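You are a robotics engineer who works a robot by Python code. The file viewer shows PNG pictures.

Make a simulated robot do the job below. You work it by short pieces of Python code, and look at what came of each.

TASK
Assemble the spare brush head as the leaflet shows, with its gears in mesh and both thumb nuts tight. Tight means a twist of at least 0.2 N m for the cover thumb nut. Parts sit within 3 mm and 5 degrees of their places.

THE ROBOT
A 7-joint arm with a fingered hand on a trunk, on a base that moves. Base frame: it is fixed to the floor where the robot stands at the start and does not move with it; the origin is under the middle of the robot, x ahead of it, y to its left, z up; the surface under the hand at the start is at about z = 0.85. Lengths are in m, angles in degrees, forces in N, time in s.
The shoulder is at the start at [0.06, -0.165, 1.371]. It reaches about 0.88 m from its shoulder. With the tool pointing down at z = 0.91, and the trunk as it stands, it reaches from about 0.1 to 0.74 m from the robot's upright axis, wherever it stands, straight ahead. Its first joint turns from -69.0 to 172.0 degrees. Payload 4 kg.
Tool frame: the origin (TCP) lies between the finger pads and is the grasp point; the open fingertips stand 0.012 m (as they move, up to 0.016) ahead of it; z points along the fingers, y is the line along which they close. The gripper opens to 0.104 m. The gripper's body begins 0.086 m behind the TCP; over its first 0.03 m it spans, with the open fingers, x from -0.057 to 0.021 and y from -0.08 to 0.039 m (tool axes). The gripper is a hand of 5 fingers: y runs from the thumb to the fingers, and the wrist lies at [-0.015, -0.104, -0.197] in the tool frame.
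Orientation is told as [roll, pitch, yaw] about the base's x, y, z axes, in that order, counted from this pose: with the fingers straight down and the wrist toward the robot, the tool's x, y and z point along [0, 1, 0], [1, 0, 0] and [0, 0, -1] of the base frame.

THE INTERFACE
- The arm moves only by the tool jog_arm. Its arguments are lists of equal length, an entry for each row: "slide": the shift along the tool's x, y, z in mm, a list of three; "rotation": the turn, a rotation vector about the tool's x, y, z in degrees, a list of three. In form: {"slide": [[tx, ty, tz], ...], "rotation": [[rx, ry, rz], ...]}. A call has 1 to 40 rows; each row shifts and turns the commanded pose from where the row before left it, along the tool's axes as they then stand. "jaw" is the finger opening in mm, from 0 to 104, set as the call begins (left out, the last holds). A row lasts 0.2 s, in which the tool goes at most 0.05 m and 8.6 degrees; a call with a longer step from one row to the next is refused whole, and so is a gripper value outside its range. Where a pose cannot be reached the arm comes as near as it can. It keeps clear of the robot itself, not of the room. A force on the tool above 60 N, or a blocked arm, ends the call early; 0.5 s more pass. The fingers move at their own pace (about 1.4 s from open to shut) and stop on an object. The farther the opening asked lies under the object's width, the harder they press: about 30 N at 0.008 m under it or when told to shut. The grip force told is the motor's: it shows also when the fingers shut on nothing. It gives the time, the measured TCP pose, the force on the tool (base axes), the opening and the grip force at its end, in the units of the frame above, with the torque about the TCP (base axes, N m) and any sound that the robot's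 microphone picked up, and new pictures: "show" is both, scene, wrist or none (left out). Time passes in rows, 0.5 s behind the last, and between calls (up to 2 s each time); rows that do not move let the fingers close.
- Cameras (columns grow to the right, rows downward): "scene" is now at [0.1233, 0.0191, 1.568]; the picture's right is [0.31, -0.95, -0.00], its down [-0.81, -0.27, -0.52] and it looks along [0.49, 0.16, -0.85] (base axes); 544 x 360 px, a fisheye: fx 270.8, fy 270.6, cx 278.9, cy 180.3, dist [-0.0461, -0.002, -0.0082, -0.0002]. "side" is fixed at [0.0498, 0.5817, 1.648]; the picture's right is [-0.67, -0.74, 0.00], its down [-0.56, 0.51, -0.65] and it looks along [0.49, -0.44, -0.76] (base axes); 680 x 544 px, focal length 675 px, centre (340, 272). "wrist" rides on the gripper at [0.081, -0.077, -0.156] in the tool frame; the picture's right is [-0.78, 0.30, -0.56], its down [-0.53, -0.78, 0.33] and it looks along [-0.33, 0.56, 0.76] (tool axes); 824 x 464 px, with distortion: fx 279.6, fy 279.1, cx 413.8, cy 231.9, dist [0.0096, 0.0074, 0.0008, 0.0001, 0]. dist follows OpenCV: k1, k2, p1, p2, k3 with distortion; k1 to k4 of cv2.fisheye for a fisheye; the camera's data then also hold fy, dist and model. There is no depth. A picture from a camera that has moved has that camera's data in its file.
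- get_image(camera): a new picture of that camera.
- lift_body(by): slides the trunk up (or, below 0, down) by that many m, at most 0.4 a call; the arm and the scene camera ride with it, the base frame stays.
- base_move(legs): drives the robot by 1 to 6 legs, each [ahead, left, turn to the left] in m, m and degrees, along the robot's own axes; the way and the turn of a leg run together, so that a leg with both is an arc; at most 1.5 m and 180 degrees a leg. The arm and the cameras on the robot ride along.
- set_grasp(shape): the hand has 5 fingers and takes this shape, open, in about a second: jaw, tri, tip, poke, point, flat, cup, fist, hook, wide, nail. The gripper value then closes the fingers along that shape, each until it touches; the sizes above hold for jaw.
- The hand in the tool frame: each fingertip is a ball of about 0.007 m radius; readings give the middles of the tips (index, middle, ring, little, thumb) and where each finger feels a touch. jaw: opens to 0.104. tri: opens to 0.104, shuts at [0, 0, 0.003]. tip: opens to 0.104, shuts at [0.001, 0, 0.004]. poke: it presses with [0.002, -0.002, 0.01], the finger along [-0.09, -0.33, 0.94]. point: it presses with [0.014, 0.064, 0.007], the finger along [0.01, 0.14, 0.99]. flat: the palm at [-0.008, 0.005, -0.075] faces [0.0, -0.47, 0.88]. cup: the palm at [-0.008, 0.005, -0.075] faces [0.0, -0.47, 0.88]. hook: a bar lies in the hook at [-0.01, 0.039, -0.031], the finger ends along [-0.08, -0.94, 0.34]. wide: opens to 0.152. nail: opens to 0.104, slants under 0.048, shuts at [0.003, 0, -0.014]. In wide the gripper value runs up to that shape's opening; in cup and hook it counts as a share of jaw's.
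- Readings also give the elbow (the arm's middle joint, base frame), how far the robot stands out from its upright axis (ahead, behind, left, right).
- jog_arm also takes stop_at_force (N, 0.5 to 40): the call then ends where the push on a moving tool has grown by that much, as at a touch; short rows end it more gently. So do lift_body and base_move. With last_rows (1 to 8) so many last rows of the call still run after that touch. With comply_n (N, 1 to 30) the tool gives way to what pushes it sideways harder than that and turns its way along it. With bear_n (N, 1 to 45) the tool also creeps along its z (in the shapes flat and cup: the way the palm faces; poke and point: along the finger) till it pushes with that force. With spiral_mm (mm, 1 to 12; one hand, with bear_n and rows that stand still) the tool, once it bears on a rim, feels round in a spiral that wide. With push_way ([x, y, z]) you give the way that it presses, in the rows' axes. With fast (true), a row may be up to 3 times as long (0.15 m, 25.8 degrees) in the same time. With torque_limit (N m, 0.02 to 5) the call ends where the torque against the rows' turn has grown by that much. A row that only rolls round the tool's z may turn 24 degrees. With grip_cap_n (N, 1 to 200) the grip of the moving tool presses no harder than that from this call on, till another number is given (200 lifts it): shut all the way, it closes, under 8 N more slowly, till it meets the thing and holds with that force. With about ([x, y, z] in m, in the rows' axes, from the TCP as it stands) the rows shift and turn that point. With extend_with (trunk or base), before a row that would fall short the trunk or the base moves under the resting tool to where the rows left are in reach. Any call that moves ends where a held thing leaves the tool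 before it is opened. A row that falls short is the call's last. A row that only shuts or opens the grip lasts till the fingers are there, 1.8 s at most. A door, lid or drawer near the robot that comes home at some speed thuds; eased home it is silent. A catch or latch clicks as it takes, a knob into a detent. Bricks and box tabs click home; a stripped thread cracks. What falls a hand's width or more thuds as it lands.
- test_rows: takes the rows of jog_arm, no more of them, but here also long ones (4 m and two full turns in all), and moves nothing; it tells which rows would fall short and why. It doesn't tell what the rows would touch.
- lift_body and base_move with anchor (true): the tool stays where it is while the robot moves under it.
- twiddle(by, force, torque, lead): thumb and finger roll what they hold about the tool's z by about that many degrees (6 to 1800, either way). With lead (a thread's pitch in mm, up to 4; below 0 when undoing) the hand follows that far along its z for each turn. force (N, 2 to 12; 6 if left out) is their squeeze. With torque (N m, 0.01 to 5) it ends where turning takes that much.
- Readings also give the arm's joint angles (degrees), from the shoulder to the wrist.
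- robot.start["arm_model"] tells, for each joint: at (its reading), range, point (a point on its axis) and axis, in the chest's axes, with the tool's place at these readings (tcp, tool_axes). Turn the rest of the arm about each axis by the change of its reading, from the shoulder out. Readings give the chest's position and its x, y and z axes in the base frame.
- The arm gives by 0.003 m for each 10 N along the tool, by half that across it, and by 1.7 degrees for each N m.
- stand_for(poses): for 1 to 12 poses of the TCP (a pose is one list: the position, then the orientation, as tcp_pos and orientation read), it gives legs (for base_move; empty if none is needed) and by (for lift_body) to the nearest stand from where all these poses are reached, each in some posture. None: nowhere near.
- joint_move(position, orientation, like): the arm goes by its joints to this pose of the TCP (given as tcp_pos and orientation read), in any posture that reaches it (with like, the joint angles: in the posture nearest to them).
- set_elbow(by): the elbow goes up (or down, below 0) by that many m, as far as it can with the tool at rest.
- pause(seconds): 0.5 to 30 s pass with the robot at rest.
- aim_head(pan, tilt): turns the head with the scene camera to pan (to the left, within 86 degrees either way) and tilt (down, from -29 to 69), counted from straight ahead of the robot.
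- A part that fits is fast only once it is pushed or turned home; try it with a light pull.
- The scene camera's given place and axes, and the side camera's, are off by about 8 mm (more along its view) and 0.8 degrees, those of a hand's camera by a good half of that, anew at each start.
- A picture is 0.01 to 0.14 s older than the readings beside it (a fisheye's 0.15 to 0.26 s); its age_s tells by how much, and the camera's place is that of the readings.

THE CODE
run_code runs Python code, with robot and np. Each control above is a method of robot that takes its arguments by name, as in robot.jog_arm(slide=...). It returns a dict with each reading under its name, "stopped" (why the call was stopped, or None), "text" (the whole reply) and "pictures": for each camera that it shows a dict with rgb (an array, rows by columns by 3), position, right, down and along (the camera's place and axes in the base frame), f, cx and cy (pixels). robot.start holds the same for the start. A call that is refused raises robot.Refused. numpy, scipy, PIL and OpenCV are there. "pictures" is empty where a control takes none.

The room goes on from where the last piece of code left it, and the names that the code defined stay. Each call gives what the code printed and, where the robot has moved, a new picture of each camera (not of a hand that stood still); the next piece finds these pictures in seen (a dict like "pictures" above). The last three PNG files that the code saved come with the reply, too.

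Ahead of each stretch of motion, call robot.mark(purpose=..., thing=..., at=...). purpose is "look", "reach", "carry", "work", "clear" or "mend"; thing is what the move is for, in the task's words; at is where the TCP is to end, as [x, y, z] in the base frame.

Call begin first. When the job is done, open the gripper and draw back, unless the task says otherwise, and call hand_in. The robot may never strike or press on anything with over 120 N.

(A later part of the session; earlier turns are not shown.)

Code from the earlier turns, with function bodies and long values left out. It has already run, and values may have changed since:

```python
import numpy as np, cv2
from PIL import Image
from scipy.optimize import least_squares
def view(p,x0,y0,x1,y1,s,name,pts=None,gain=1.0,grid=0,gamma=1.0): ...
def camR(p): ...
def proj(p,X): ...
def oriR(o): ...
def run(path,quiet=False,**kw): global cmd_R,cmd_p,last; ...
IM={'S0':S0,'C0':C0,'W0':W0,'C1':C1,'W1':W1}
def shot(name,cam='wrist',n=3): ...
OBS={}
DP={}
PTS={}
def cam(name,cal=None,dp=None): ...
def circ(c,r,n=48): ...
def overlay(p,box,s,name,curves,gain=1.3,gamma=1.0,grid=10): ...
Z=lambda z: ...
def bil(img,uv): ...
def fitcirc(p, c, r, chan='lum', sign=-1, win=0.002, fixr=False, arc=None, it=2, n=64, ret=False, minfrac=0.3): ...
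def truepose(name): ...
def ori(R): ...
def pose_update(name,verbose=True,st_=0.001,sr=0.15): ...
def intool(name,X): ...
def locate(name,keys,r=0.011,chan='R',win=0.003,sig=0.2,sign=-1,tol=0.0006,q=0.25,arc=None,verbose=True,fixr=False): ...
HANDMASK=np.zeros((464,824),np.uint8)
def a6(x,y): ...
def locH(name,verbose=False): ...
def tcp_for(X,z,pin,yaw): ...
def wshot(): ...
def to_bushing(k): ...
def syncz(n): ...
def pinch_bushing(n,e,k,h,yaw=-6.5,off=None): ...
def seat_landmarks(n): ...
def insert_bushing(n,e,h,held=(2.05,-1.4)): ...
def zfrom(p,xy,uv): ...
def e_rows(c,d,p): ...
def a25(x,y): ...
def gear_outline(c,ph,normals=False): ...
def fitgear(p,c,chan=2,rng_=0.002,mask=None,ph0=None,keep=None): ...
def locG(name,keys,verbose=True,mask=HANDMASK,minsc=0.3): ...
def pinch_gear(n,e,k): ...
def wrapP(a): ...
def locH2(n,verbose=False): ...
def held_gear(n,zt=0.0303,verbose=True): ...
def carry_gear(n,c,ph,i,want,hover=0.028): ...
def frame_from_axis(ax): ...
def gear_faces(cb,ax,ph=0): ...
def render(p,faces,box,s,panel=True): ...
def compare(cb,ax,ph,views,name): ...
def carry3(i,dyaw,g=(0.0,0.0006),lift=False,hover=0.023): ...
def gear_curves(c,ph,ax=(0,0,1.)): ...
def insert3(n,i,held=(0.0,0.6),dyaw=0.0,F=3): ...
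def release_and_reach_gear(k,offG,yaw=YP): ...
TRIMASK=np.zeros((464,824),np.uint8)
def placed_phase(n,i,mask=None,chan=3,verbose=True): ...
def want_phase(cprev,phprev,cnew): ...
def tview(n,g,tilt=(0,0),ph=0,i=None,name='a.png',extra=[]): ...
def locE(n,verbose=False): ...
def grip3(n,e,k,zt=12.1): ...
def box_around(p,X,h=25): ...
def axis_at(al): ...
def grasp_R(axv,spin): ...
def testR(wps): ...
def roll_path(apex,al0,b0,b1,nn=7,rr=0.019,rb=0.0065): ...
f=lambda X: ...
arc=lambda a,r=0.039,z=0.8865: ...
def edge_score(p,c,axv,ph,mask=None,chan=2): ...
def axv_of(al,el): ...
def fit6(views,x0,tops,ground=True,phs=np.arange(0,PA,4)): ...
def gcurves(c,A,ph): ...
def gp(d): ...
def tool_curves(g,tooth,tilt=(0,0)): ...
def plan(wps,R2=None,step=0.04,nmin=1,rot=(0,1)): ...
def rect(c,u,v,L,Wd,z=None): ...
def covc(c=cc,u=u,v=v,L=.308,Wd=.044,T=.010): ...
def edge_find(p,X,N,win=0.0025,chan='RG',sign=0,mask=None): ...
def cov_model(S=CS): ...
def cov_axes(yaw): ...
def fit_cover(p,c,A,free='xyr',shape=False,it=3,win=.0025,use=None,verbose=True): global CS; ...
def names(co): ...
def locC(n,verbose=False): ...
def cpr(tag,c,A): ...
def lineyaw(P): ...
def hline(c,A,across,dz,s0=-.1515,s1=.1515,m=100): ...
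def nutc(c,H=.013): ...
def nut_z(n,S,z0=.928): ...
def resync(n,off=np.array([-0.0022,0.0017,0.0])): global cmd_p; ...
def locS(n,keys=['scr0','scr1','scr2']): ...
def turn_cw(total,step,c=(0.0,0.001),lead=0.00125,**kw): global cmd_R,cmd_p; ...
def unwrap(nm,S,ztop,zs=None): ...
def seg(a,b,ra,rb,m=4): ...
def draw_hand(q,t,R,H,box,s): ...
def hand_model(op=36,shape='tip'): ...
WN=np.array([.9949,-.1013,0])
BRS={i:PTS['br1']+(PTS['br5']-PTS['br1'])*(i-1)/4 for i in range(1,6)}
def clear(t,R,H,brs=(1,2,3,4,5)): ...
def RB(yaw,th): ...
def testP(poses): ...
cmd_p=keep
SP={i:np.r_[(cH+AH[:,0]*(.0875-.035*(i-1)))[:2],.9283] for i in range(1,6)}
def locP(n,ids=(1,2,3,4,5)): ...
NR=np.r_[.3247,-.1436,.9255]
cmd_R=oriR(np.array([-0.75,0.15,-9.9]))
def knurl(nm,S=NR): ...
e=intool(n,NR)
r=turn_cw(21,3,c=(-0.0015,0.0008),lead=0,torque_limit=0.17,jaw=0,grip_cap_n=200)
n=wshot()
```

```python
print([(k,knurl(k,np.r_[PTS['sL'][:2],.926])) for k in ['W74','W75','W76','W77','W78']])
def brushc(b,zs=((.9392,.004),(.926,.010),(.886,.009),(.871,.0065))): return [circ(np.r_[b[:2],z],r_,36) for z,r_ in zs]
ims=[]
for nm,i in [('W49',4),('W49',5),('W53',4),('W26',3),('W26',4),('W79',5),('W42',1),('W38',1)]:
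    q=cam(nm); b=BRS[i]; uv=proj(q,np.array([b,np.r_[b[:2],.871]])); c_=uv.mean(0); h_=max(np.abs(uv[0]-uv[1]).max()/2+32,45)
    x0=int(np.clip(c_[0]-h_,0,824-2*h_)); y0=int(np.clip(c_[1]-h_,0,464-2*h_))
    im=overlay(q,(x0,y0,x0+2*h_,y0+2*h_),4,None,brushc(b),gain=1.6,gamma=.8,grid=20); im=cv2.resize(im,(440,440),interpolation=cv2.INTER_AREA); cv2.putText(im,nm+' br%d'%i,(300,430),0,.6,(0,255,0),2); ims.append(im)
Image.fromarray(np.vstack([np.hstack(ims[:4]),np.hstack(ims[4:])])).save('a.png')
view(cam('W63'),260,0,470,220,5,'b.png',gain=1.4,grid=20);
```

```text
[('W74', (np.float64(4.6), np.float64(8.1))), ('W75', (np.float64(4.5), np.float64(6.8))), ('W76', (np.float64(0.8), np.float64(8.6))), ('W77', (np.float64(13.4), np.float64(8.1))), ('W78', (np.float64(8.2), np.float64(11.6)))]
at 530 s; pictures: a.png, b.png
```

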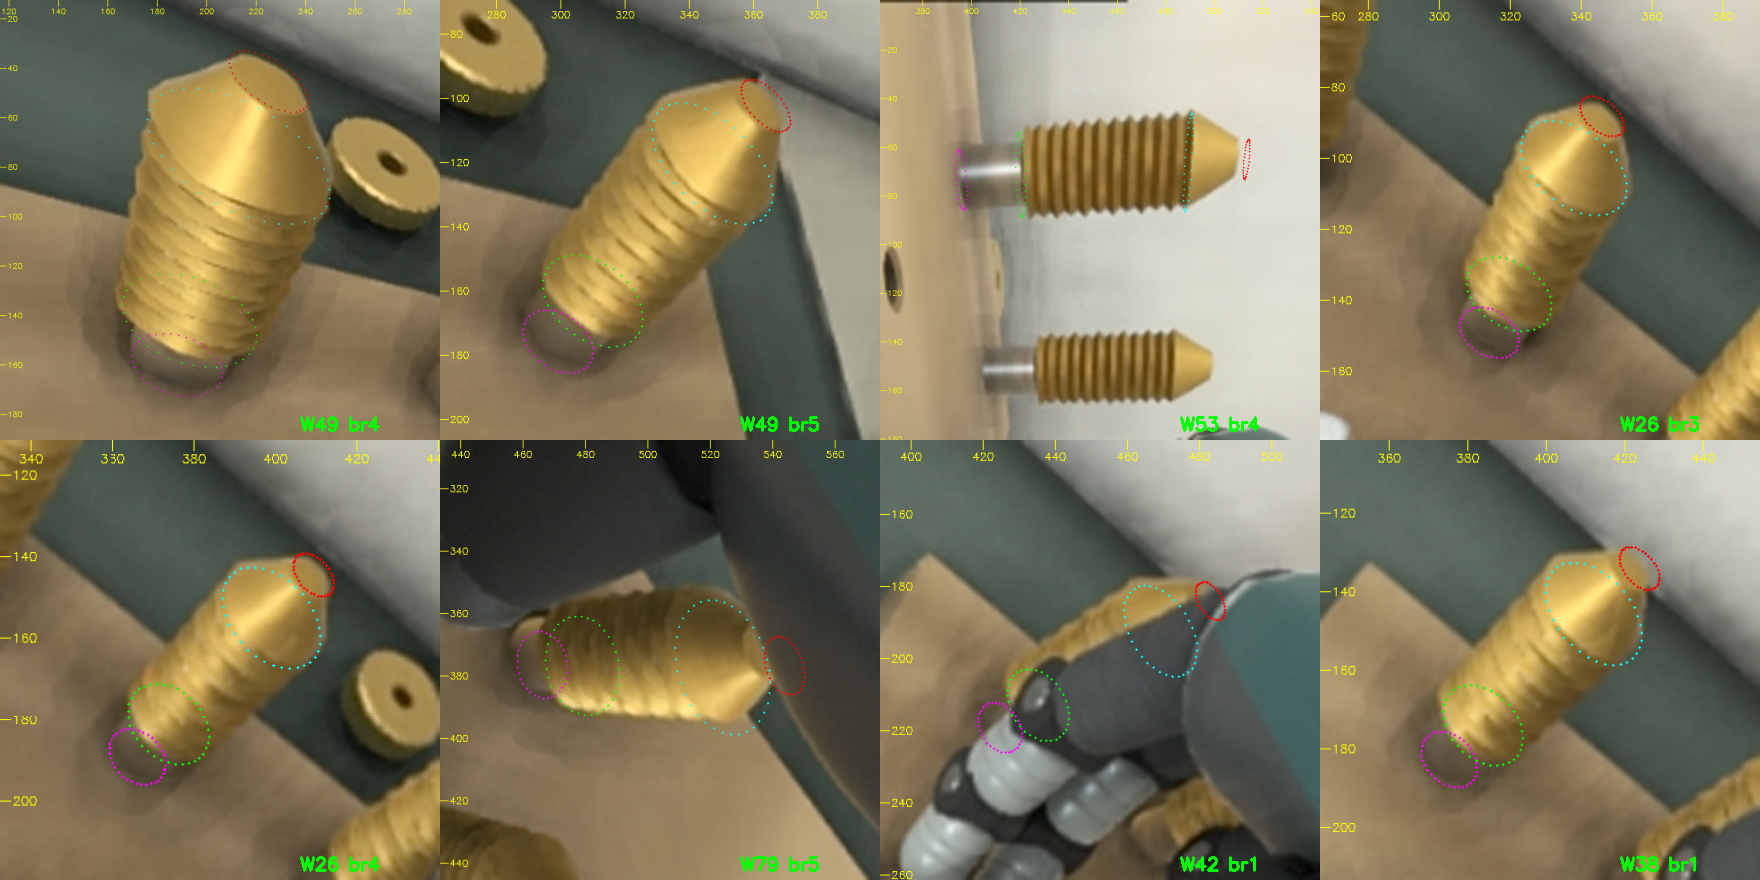

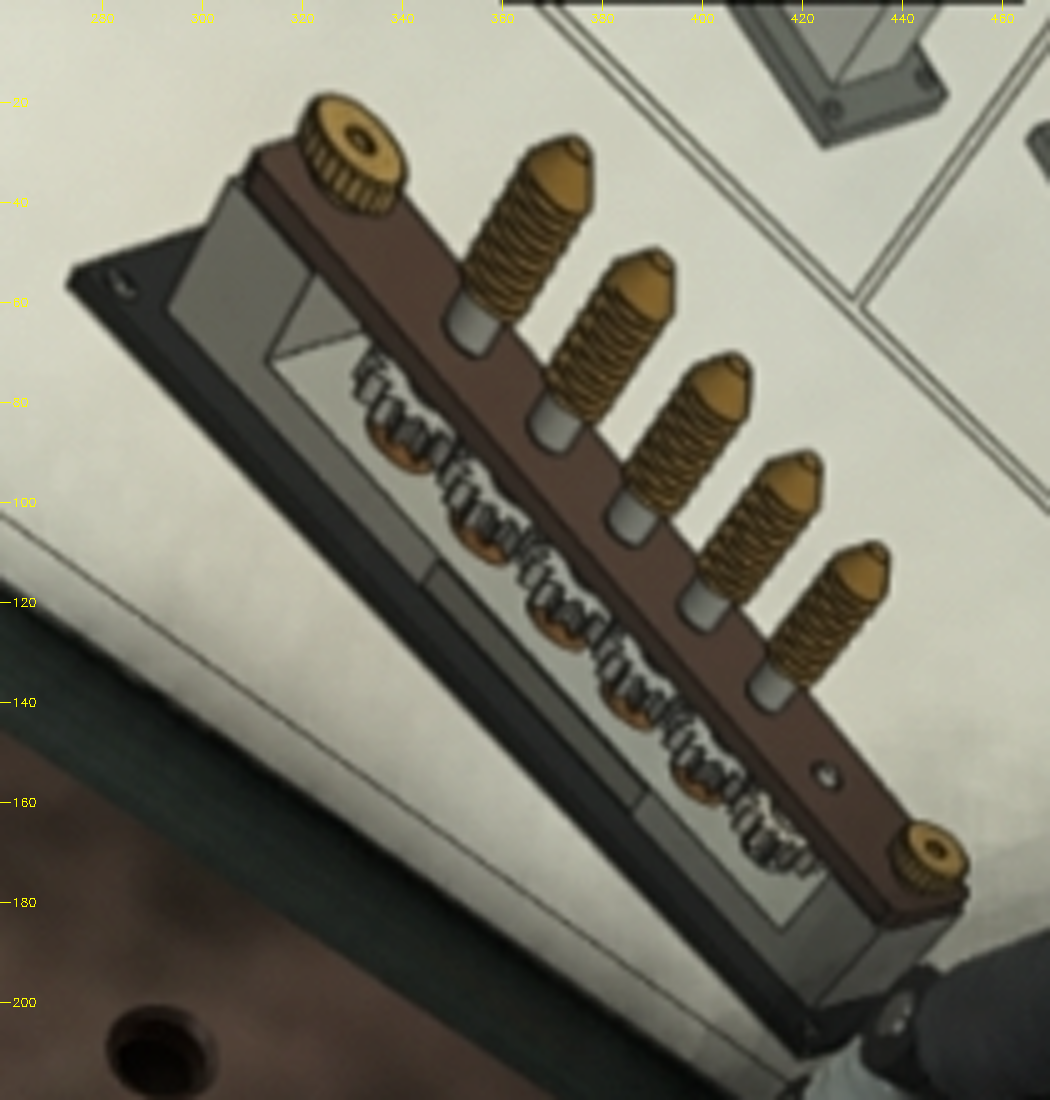

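```python
BP=dict(rf=.007,hf=.0165,r0=.0092,r1=.0100,h1=.0557,h2=.0665,r2=.004)
def brush_pts(q,b,ax,P=BP):
    # b: centre of the ferrule's foot, ax: unit axis (up). returns points, outward normals, group
    X=[];N=[];K=[]
    def frame(c):
        w=q['position']-c; w-=ax*(w@ax); w/=np.linalg.norm(w); return w,np.cross(ax,w)
    for h in np.linspace(P['hf']+.002,P['h1']-.001,22):
        c=b+ax*h; w,s=frame(c); r_=P['r0']+(P['r1']-P['r0'])*(h-P['hf'])/(P['h1']-P['hf'])
        for sg in (1,-1): X.append(c+s*sg*r_); N.append(s*sg); K.append('body')
    for h in np.linspace(.001,.007,5):
        c=b+ax*h; w,s=frame(c)
        for sg in (1,-1): X.append(c+s*sg*P['rf']); N.append(s*sg); K.append('fer')
    w,s=frame(b)
    for a in np.radians(np.linspace(-70,70,15)):
        d_=w*np.cos(a)+s*np.sin(a)
        X.append(b+d_*P['rf']); N.append(d_); K.append('foot')
        X.append(b+ax*P['hf']+d_*P['r0']); N.append(d_); K.append('skirt')
        X.append(b+ax*P['h2']-d_*P['r2']); N.append(-d_); K.append('top')
    return np.array(X),np.array(N),np.array(K)
def sat(q):
    if 'sat' not in q:
        f=q['f32']; q['sat']=((f[...,0]-f[...,2])/(f.sum(2)+20)*100).astype(np.float32)
    return q['sat']
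def efind(q,g,X,N,win,sign):
    rs=np.linspace(-win,win,41); P=X[:,None]+N[:,None]*rs[None,:,None]
    uv=proj(q,P.reshape(-1,3)).reshape(len(X),41,2); vv=bil(g,uv)
    d=np.gradient(cv2.GaussianBlur(vv,(9,1),2.0),axis=1); d=np.abs(d) if sign==0 else d*sign
    j=np.argmax(d[:,2:-2],1)+2; ii=np.arange(len(X)); m=d[ii,j]
    s=rs[j]; c=uv[:,20]; H,Wd=g.shape
    ok=(j>2)&(j<38)&(c[:,0]>4)&(c[:,0]<Wd-5)&(c[:,1]>4)&(c[:,1]<H-5)&(m>0.3*np.percentile(m,70))
    return proj(q,X+N*s[:,None]),ok
def brush_obs(q,b,ax,win,groups,mask=None,P=BP):
    X,N,K=brush_pts(q,b,ax,P); U=np.zeros((len(X),2)); ok=np.zeros(len(X),bool); lum=np.log(q['f32'].mean(2)+8).astype(np.float32)*50
    for g in groups:
        m=K==g; U[m],ok[m]=efind(q,lum if g in('fer','foot') else sat(q),X[m],N[m],win,0 if g in('fer','foot') else -1)
    u0=proj(q,X)
    if mask is not None: ok&=mask[np.clip(u0[:,1].astype(int),0,463),np.clip(u0[:,0].astype(int),0,823)]==0
    T=np.where(np.isin(K,['body','fer'])[:,None],ax,np.cross(N,ax)); t2=proj(q,X+T*.0005)-u0; t2/=np.linalg.norm(t2,axis=1)[:,None]
    return U,ok,np.c_[-t2[:,1],t2[:,0]],K
def rob(r,s=.4): return np.sign(r)*np.sqrt(np.log1p((r/s)**2))*s
def fit_brush(qs,b,ax=np.array([0,0,1.]),tilt=False,groups=('body','skirt','top'),win=.003,it=4,mask=None,shape=(),verbose=True):
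    b=np.array(b,float); ax=np.array(ax,float); P=dict(BP)
    for k in range(it):
        O=[brush_obs(q,b,ax,win,groups,mask,P) for q in qs]
        def un(x):
            a2=ax+(np.r_[x[2:4],0]/44 if tilt else 0); a2=a2/np.linalg.norm(a2); P2=dict(P)
            for i,kk in enumerate(shape): P2[kk]+=x[4+i]/1000
            return b+np.r_[x[:2],0]/1000-(a2-ax)*.044,a2,P2
        def f(x):
            b2,a2,P2=un(x)
            return np.concatenate([((proj(q,brush_pts(q,b2,a2,P2)[0])-U)*nn).sum(1)[ok] for q,(U,ok,nn,K) in zip(qs,O)])
        s=least_squares(lambda x:np.r_[rob(f(x)),x*.03],np.zeros(4+len(shape))); res=f(s.x); b,ax,P=un(s.x); win=max(win*.7,.0013)
    if verbose: print(np.round(b*1000,2),np.round(np.degrees(ax[:2]),2),'n',len(res),'res',round(float(np.median(np.abs(res))),2),{k:round(P[k]*1000,2) for k in shape})
    return b,ax,P
def vis(nm,b):
    q=cam(nm); X=np.array([b,b+Z(.066)]); Xc=(X-q['position'])@camR(q).T; uv=proj(q,X)
    return (Xc[:,2]>.05).all() and (np.linalg.norm(Xc,axis=1)<.34).all() and (uv[:,0]>25).all() and (uv[:,0]<800).all() and (uv[:,1]>15).all() and (uv[:,1]<440).all() and not HANDMASK[uv[:,1].astype(int),uv[:,0].astype(int)].any()
BF={}
for i in range(1,6):
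    b=np.r_[BRS[i][:2],.871]; names_=[k for k in IM if k[0]=='W' and k in DP and vis(k,b)]; print(i,names_)
    BF[i],_,P_=fit_brush([cam(k) for k in names_],b,shape=('r0','r1','h2','hf'),mask=HANDMASK)
```

```text
1 ['W17', 'W18', 'W21', 'W29', 'W32', 'W35', 'W38', 'W39']
[646.33 371.53 871.  ] [0. 0.] n 589 res 0.47 {'r0': np.float64(10.32), 'r1': np.float64(10.3), 'h2': np.float64(65.09), 'hf': np.float64(14.87)}
2 ['W13', 'W14', 'W17', 'W18', 'W26', 'W27', 'W29', 'W30', 'W31', 'W32', 'W35']
[640.91 319.95 871.  ] [0. 0.] n 812 res 0.47 {'r0': np.float64(10.33), 'r1': np.float64(10.4), 'h2': np.float64(64.99), 'hf': np.float64(14.98)}
3 ['W3', 'W9', 'W10', 'W13', 'W14', 'W26', 'W27', 'W29', 'W30', 'W31', 'W32', 'W45', 'W51', 'W52']
[635.77 268.21 871.  ] [0. 0.] n 997 res 0.51 {'r0': np.float64(10.44), 'r1': np.float64(10.42), 'h2': np.float64(64.96), 'hf': np.float64(14.94)}
4 ['W3', 'W4', 'W5', 'W9', 'W10', 'W26', 'W27', 'W29', 'W45', 'W46', 'W47', 'W49', 'W50', 'W51', 'W52', 'W53', 'W54']
[630.74 216.39 871.  ] [0. 0.] n 1198 res 0.7 {'r0': np.float64(10.27), 'r1': np.float64(10.46), 'h2': np.float64(65.88), 'hf': np.float64(14.9)}
5 ['W3', 'W4', 'W5', 'W45', 'W46', 'W47', 'W48', 'W49', 'W50', 'W51', 'W52', 'W53', 'W54', 'W68']
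[624.   165.49 871.  ] [0. 0.] n 1018 res 0.7 {'r0': np.float64(9.87), 'r1': np.float64(10.13), 'h2': np.float64(65.97), 'hf': np.float64(16.17)}
at 530 s; pictures: none, as the robot has not moved
```

```python
BP.update(r0=.0101,r1=.0102,hf=.0156,h2=.0658)
robot.mark(purpose='clear',thing='thumb nut',at=(cmd_p+[0.01,0.02,0.05]).tolist())
run([(cmd_p.copy(),cmd_R)],jaw=36,quiet=True)
OFFB=np.array([-0.0012,0.0016,0]); YB=-6
T=tcp_for(BF[5],0.941,(-0.0002,0.001),YB)-OFFB
robot.mark(purpose='reach',thing='brush',at=[T[0],T[1],0.918])
first=[(cmd_p+[0,0,z],cmd_R) for z in (0.005,0.017,0.032)]
keep=cmd_p.copy(); cmd_p=first[-1][0].copy()
path=first+plan([keep+[.02,.035,.058],np.array([.45,.07,.99]),T+[-.06,-.003,.042],T+[-.004,0,.022],T],oriR([0,0,YB]),0.036,rot=(0,.75)); cmd_p=keep
print(len(path),[min(v[0] for v in clear(a+OFFB,b,hand_model(36,'tri')).values()) for a,b in path])
r=run(path,jaw=33); assert not r['stopped']
n=wshot(); p=cam(n)
b_,ax_,_=fit_brush([p],BF[5],mask=TRIMASK); print(intool(n,b_+Z(.044)))
overlay(p,(330,220,470,340),8,'a.png',[brush_pts(p,b_,ax_)[0]],gain=1.7);
```

```text
21 [177.6, 182.6, 189.6, 188.3, 186.4, 181.3, 171.7, 160.7, 149.1, 137.1, 125.1, 112.6, 95.0, 75.6, 60.1, 57.2, 42.3, 25.8, 18.8, 16.8, 10.5]
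stopped=None | clock=536.6 | tcp_pos=[0.6225, 0.1645, 0.9435] | orientation=[0.2, 0.3, -6.1] | wrist_force=[0.0, -0.4, -0.4] | torque=[0.03, 0.01, -0.01] | gripper_width=0.0334 | finger_force=0.0
    {"joints allow a turn about the tool's z of": [100.0, -120.0]}
    read-cmd mm [-1.7  0.3  2.5]
[623.89 165.29 871.  ] [0. 0.] n 47 res 0.54 {}
[ 0.8327  1.4508 28.4959]
at 537 s; pictures: scene, wrist, side, a.png
```

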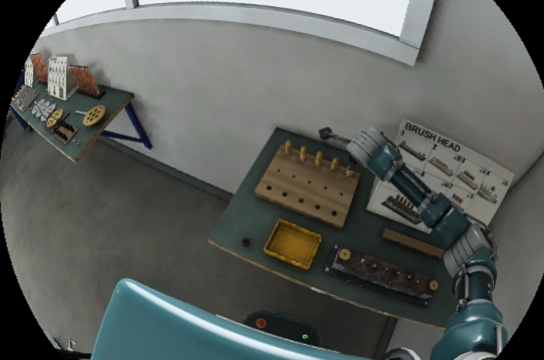

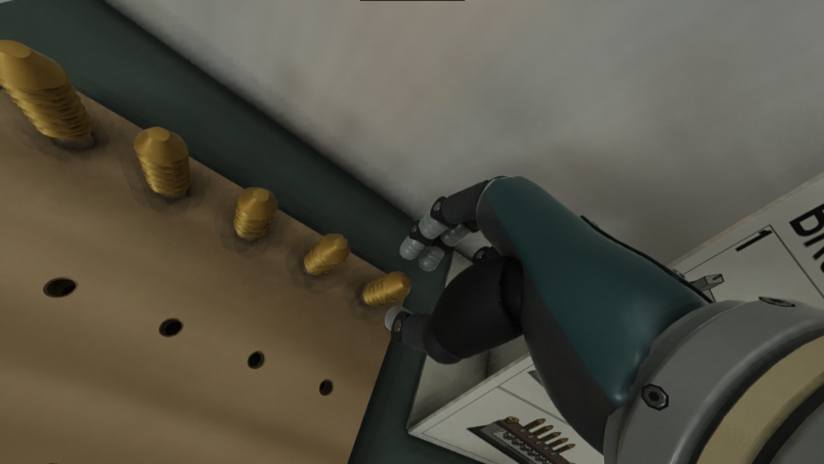

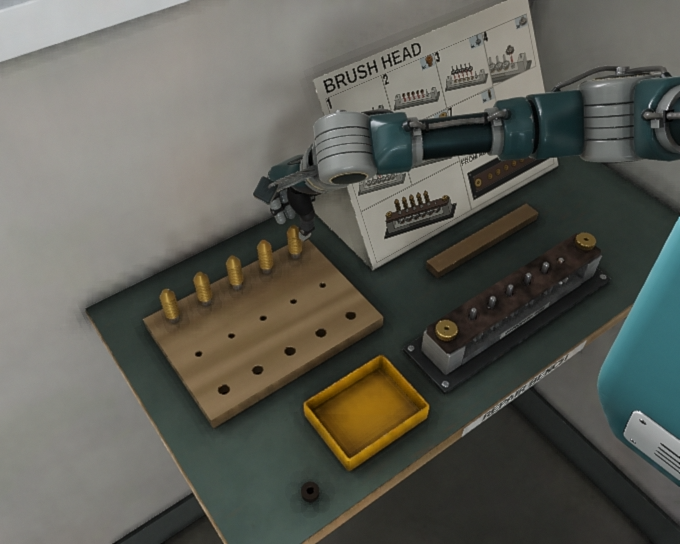

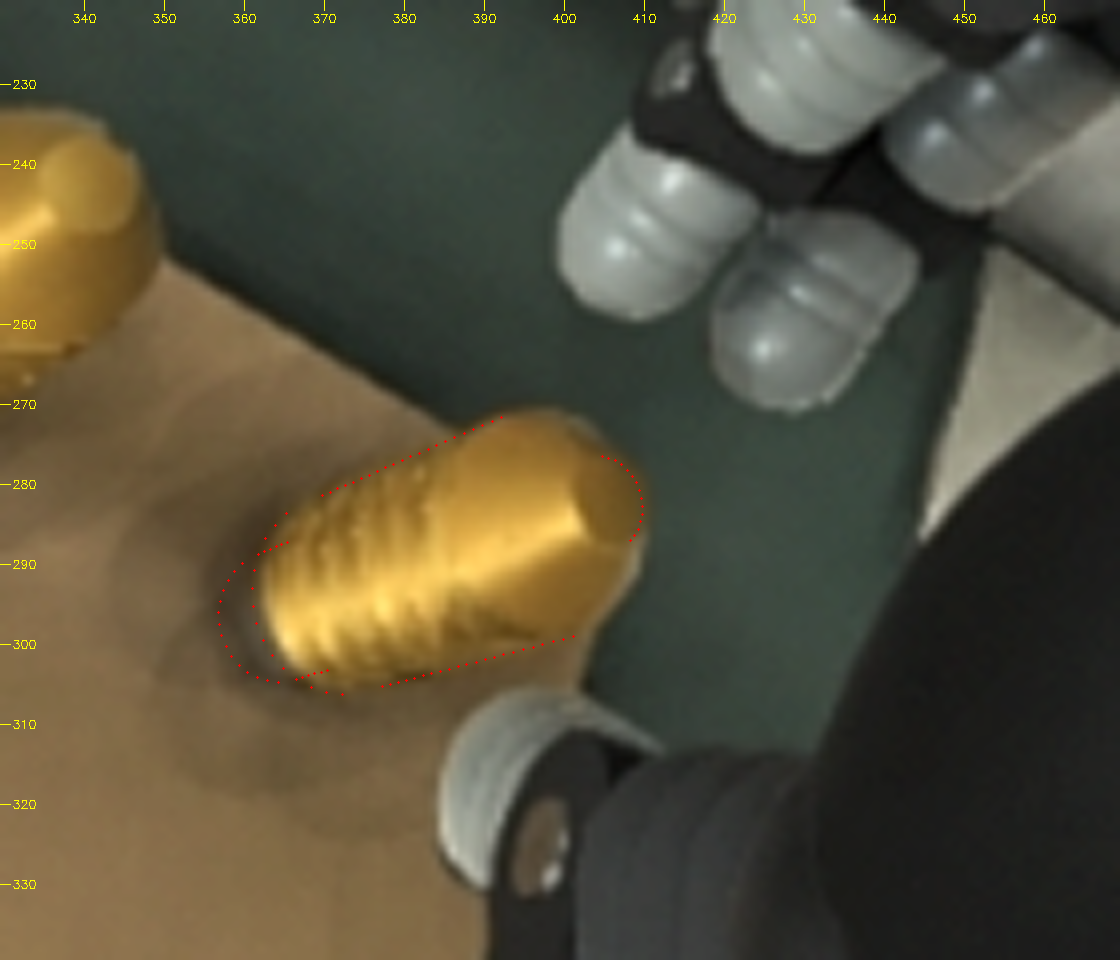

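```python
GH=0.040
def grip_brush(n,b_):
    t,R=truepose(n); e=intool(n,b_+Z(GH)); syncz(n)
    d=R@np.array([e[0]+0.2,e[1]-0.9,0])/1000; d[2]=-(e[2]-3.6)/1000
    T=cmd_p+d
    r=run([(cmd_p+d*[kx,kx,k],cmd_R) for kx,k in ((.7,.3),(1,.65),(1,.92),(1,1))],quiet=True); assert not r['stopped']
    r=run([(T,cmd_R)]*3,jaw=0,grip_cap_n=8); print(r['fingertips']); assert not r['stopped']
    n2=wshot(); p=cam(n2)
    b2,ax2,_=fit_brush([p],b_,tilt=True,mask=BRMASK); print('foot in tool',intool(n2,b2),'grip point',intool(n2,b2+ax2*GH))
    overlay(p,(350,235,460,325),10,'a.png',[brush_pts(p,b2,ax2)[0]],gain=2.0)
    return n2,b2,ax2
BRMASK=np.zeros((464,824),np.uint8)
cv2.fillPoly(BRMASK,[np.array([(386,305),(393,294),(412,294),(432,300),(445,280),(470,260),(470,360),(386,360)]),np.array([(392,240),(392,268),(402,272),(425,272),(445,275),(460,230)])],1)
n,b2,ax2=grip_brush(n,b_)
```

```text
stopped=None | clock=539.6 | tcp_pos=[0.6239, 0.1663, 0.9154] | orientation=[0.4, 0.2, -6.2] | wrist_force=[-0.2, -0.1, 0.6] | torque=[0.04, 0.02, -0.04] | gripper_width=0.0101 | finger_force=5.9
    {'mean force': [-0.08, -0.16, 0.25], 'touch': [[0.006, 0.0076, 0.0035], [-0.0064, 0.0074, 0.0049], None, None, [-0.0005, -0.009, 0.0023]], "joints allow a turn about the tool's z of": [90.0, -110.0]}
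    read-cmd mm [-1.   1.2  0.8]
[[0.0088, 0.011, 0.0049], [-0.0089, 0.0134, 0.0047], [-0.025, -0.007, -0.059], [-0.0365, -0.0085, -0.0654], [-0.0005, -0.0143, 0.0032]]
[623.71 165.43 871.01] [0.94 0.3 ] n 34 res 0.26 {}
foot in tool [-1.1967  0.0594 44.3862] grip point [-0.6411  0.5528  4.3931]
at 540 s; pictures: scene, wrist, side, a.png
```

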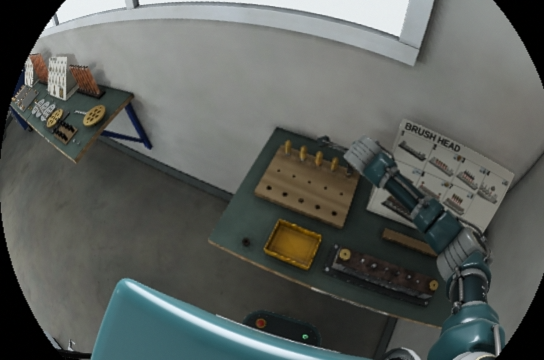

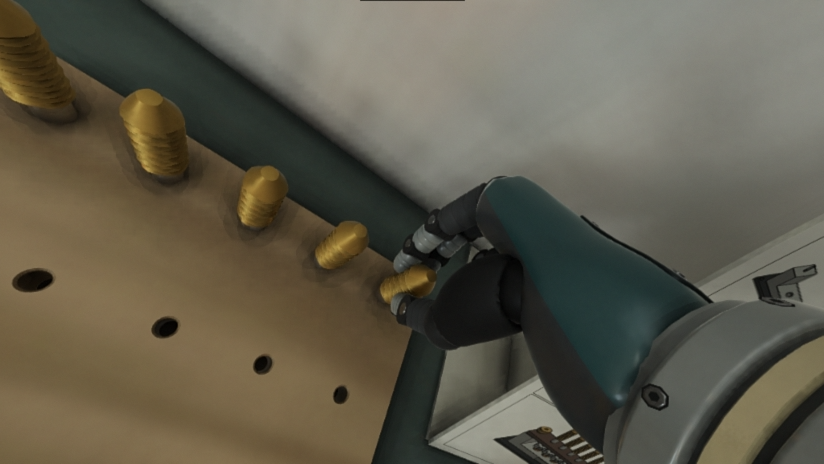

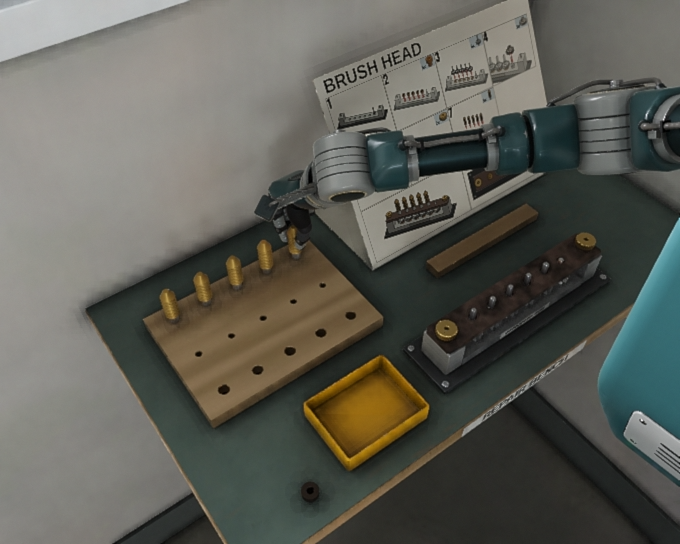

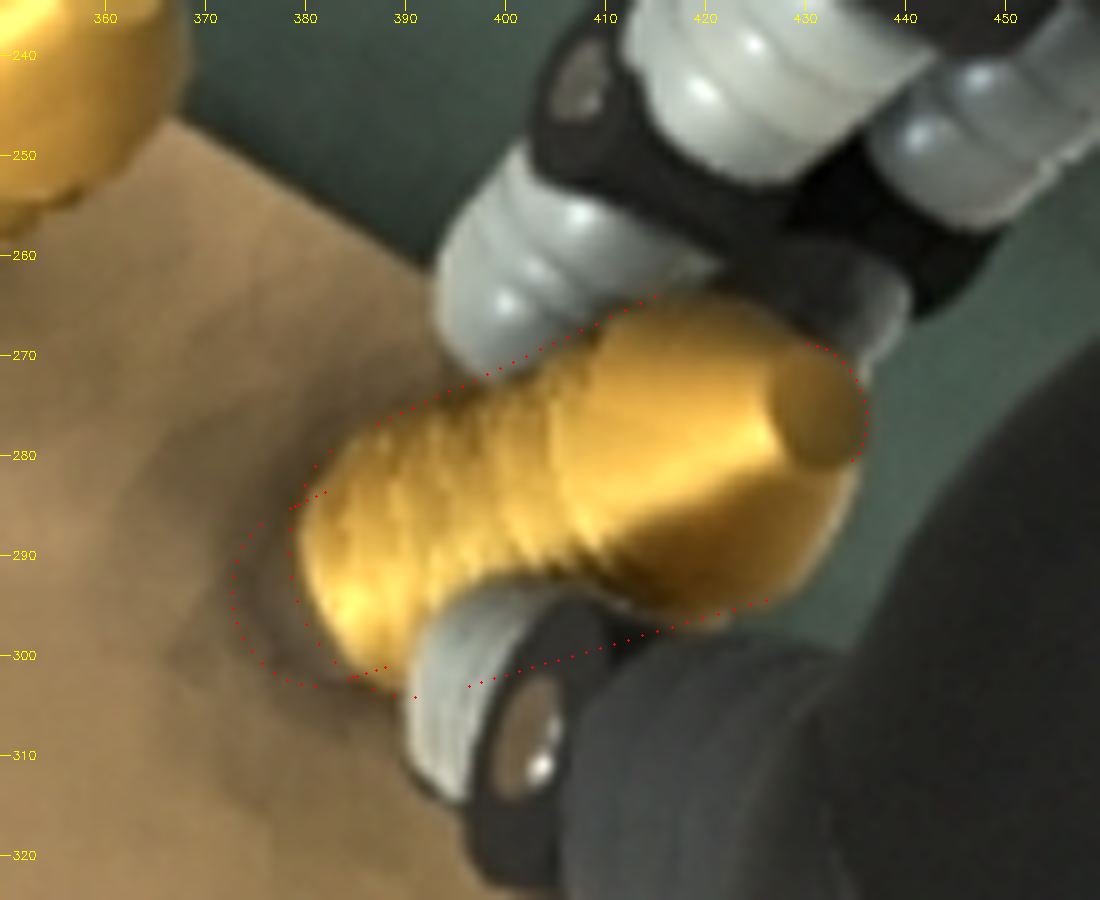

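```python
OFFS=np.array([-0.0020,0.0018,0])
def carry_brush(n,b2,ax2,i,yaw=-6,brs=()):
    global cmd_p,FT,FAX,nG
    t,R=truepose(n); FT=intool(n,b2)/1000; FAX=R.T@ax2; nG=n; syncz(n)
    R2=oriR([0,0,yaw]); T=SP[i]+Z(.004)-R2@FT-OFFS
    robot.mark(purpose='carry',thing='brush',at=(T-Z(.019)).tolist())
    r=run([(cmd_p+Z(z),cmd_R) for z in (.003,.009,.018)]+[(cmd_p+[-.002,0,.03],cmd_R)],quiet=True) if False else None
    first=[(cmd_p+Z(z),cmd_R) for z in (.003,.009,.018)]
    keep=cmd_p.copy(); cmd_p=first[-1][0].copy()
    u_=T-keep; u_[2]=0; u_/=np.linalg.norm(u_)
    path=first+plan([keep-WN*.022+Z(.045),np.r_[((keep+T)/2)[:2],1.0],T+WN*.04+Z(.022),T+WN*.005+Z(.011),T],R2,0.032); cmd_p=keep
    print(len(path),'min clearance',min(min(v[0] for v in clear(a+OFFS,b,hand_model(14,'tri'),brs).values()) for a,b in path))
    r=run(path); print(r['fingertips']); assert not r['stopped']
    return look_brush(i)
def look_brush(i):
    n=wshot(); t,R=locB(n,i); p=cam(n)
    b3,ax3,_=fit_brush([p],t+R@FT,R@FAX,tilt=True,mask=BRMASK,win=.002)
    print('foot in tool',np.round(intool(n,b3),2),'was',np.round(FT*1000,2),'foot - spindle top',np.round((b3-SP[i])*1000,2))
    a=overlay(p,(355,245,450,320),8,None,[brush_pts(p,b3,ax3)[0],circ(np.r_[SP[i][:2],.912],.0056,30)],gain=2.0)
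    Image.fromarray(np.hstack([view(IM[nG],355,245,450,320,8,None,gain=2.0,grid=10),a])).save('a.png')
    return n,b3,ax3
NLm=np.r_[PTS['sL'][:2],.9258]; PTS['nL']=NLm
def locB(n,i):
    locE(n); locate(n,['scr0','scr1','scr2'],r=0.0045,chan='lum',win=0.0018,tol=0.0004,q=0.2,sig=0.25,verbose=False)
    locate(n,['nL'],r=.0141,chan='RB',win=.002,tol=.0005,q=.3,sig=.25,verbose=False)
    print([k for (a,k) in OBS if a==n]); return pose_update(n)
n,b3,ax3=carry_brush(n,b2,ax2,1,brs=(1,2,3,4))
shot('Sx','side',n=4); view(IM['Sx'],420,230,540,350,8,'b.png',gain=1.7,grid=10,pts=proj(cam('Sx'),np.array([b3,SP[1]])));
```

```text
16 min clearance 26.5
stopped=None | clock=543.2 | tcp_pos=[0.3474, 0.0791, 0.9763] | orientation=[0.3, 0.1, -6.0] | wrist_force=[0.7, -0.4, -0.6] | torque=[0.0, 0.0, -0.02] | gripper_width=0.0104 | finger_force=8.2
    {'touch': [[0.0055, 0.0076, 0.0046], [-0.0066, 0.0078, 0.004], None, None, [0.0001, -0.0086, 0.0033]], "joints allow a turn about the tool's z of": [30.0, -300.0]}
    read-cmd mm [-2.4  0.5 -0.4]
[[0.0091, 0.01, 0.0044], [-0.0073, 0.0131, 0.0032], [-0.0254, -0.0047, -0.0663], [-0.0368, -0.0057, -0.0704], [-0.0005, -0.0143, 0.0032]]
['scr0', 'scr1', 'nL']
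W104 dp [ 0.06  0.02 -0.01] [-0.1 -0.1  0.2] res 0.11 true [347.3  79.  976.5] [ 0.35  0.12 -6.01] true-cmd [-2.4  0.4 -0.2]
[347.88  77.8  932.09] [-0.05  0.6 ] n 34 res 0.44 {}
foot in tool [-1.42  0.77 44.39] was [-1.2   0.06 44.39] foot - spindle top [ 0.2  -1.4   3.79]
at 543 s; pictures: scene, wrist, side, a.png, b.png
```

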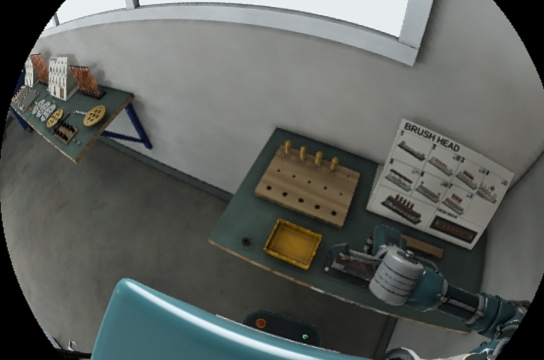

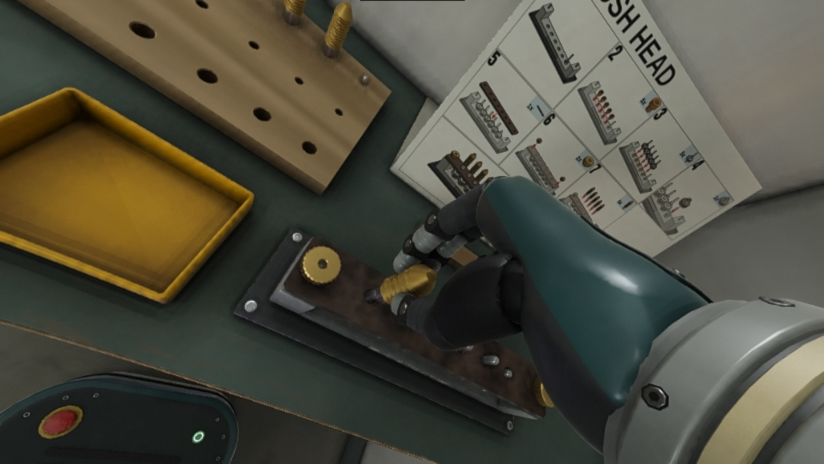

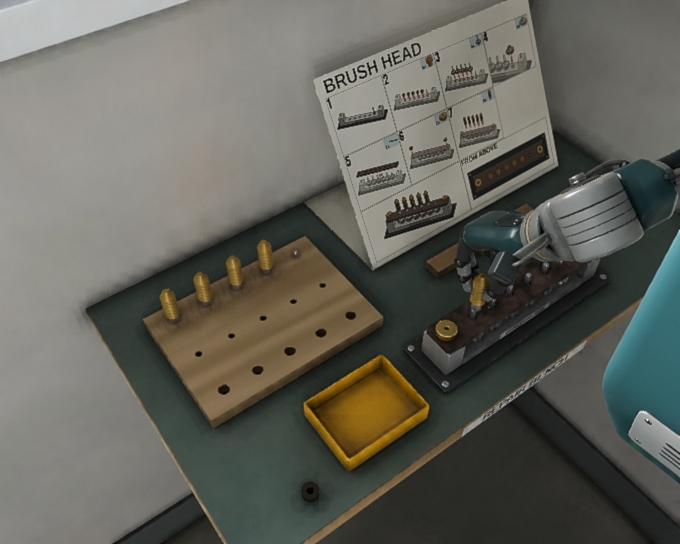

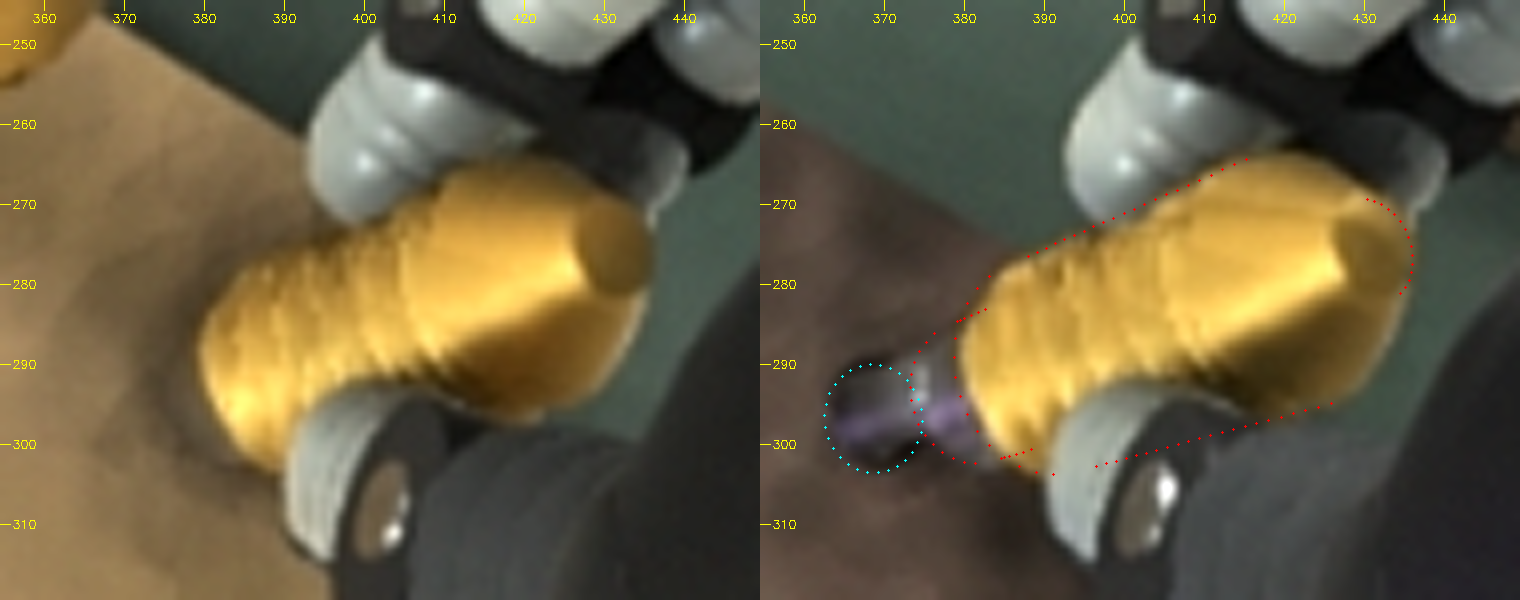

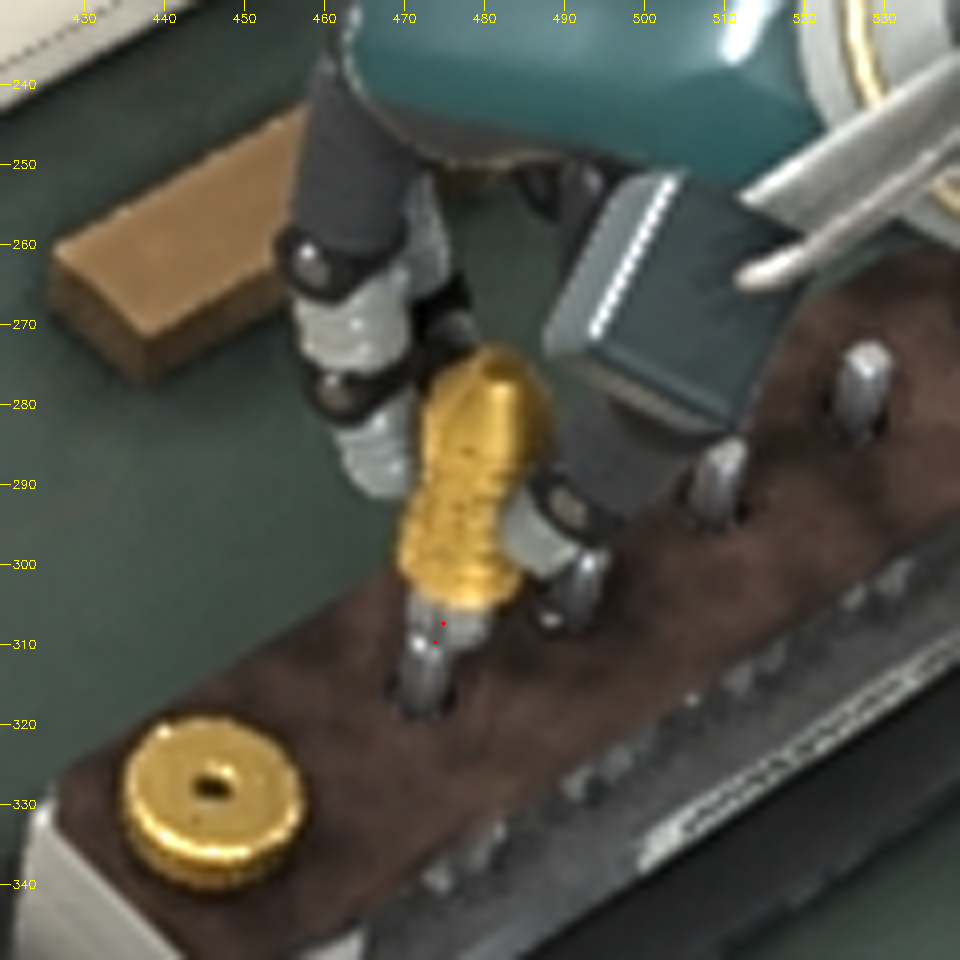

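```python
SPM={}
for i in range(1,6):
    out=[]
    for nm in ['W67','W82','W83','W85','W86','W87','W89','W90','W91','W96','W97','W75','W74']:
        q=cam(nm); uv=proj(q,SP[i])[0]
        if not(20<uv[0]<800 and 20<uv[1]<445) or HANDMASK[int(uv[1]),int(uv[0])]: continue
        o=fitcirc(q,SP[i],.0028,'lum',-1,win=.0012,it=3)
        if o and o[2]<.15 and abs(o[1]-.0028)<.0004: out.append((o[0]-SP[i])[:2]*1000)
    SPM[i]=SP[i]+np.r_[np.median(out,0),0]/1000; print(i,len(out),np.round(np.median(out,0),2),np.round(np.std(out,0),2))
def seat_brush(n,b3,i,F=5):
    global cmd_p
    syncz(n); d=SPM[i]-b3; d[2]=0; D=(b3[2]-0.9120)*1000+0.5; print('shift',np.round(d*1000,2),'down',round(D,1))
    r=run([(cmd_p+d+[0,0,-z/1000],cmd_R) for z in [0.7,2.5,5,8,12,16,D-1.5,D]],stop_at_force=F)
    n2=wshot(); t,R=locB(n2,i); p=cam(n2)
    b4,ax4,_=fit_brush([p],t+R@FT,R@FAX,tilt=True,mask=BRMASK,win=.002); print('foot',np.round(b4*1000,1),'off spindle',np.round((b4-SPM[i])*1000,1)[:2])
    overlay(p,(355,245,450,320),10,'a.png',[brush_pts(p,b4,ax4)[0]],gain=2.0)
    shot('Sx','side',n=4); uv=proj(cam('Sx'),SP[i])[0]; overlay(cam('Sx'),(uv[0]-45,uv[1]-50,uv[0]+45,uv[1]+30),10,'b.png',[circ(np.r_[SPM[i][:2],.9122],.007,30)],gain=1.8)
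    if r['stopped']: cmd_p=t-OFFS
    return n2,b4
n,b4=seat_brush(n,b3-[.0002,0,0],1)
```

```text
1 1 [ 0.72 -0.04] [0. 0.]
2 6 [-0.47 -0.24] [0.27 0.17]
3 11 [0.16 0.09] [0.19 0.16]
4 10 [0.27 0.03] [0.09 0.04]
5 10 [-0.12 -0.01] [0.1  0.11]
shift [0.73 1.36 0.  ] down 20.6
stopped=None | clock=545.1 | tcp_pos=[0.3486, 0.0807, 0.9569] | orientation=[0.3, 0.2, -6.1] | wrist_force=[-0.2, -0.1, 0.0] | torque=[-0.02, 0.03, 0.0] | gripper_width=0.0103 | finger_force=8.3
    {'touch': [[0.0066, 0.0068, 0.0036], [-0.0056, 0.0081, 0.0039], None, None, [0.0003, -0.009, 0.0034]], "joints allow a turn about the tool's z of": [40.0, -300.0]}
    read-cmd mm [-1.9  0.7  1. ]
['scr0', 'scr1', 'scr2', 'nL']
W105 dp [ 0.04 -0.05  0.05] [ 0.7 -0.  -0.5] res 0.09 true [349.3  80.7 956.4] [ 0.34  0.16 -6.05] true-cmd [-1.2  0.7  0.5]
[349.07  79.83 912.01] [0.69 0.29] n 35 res 0.35 {}
foot [349.1  79.8 912. ] off spindle [0.7 0.7]
at 545 s; pictures: scene, wrist, side, a.png, b.png
```

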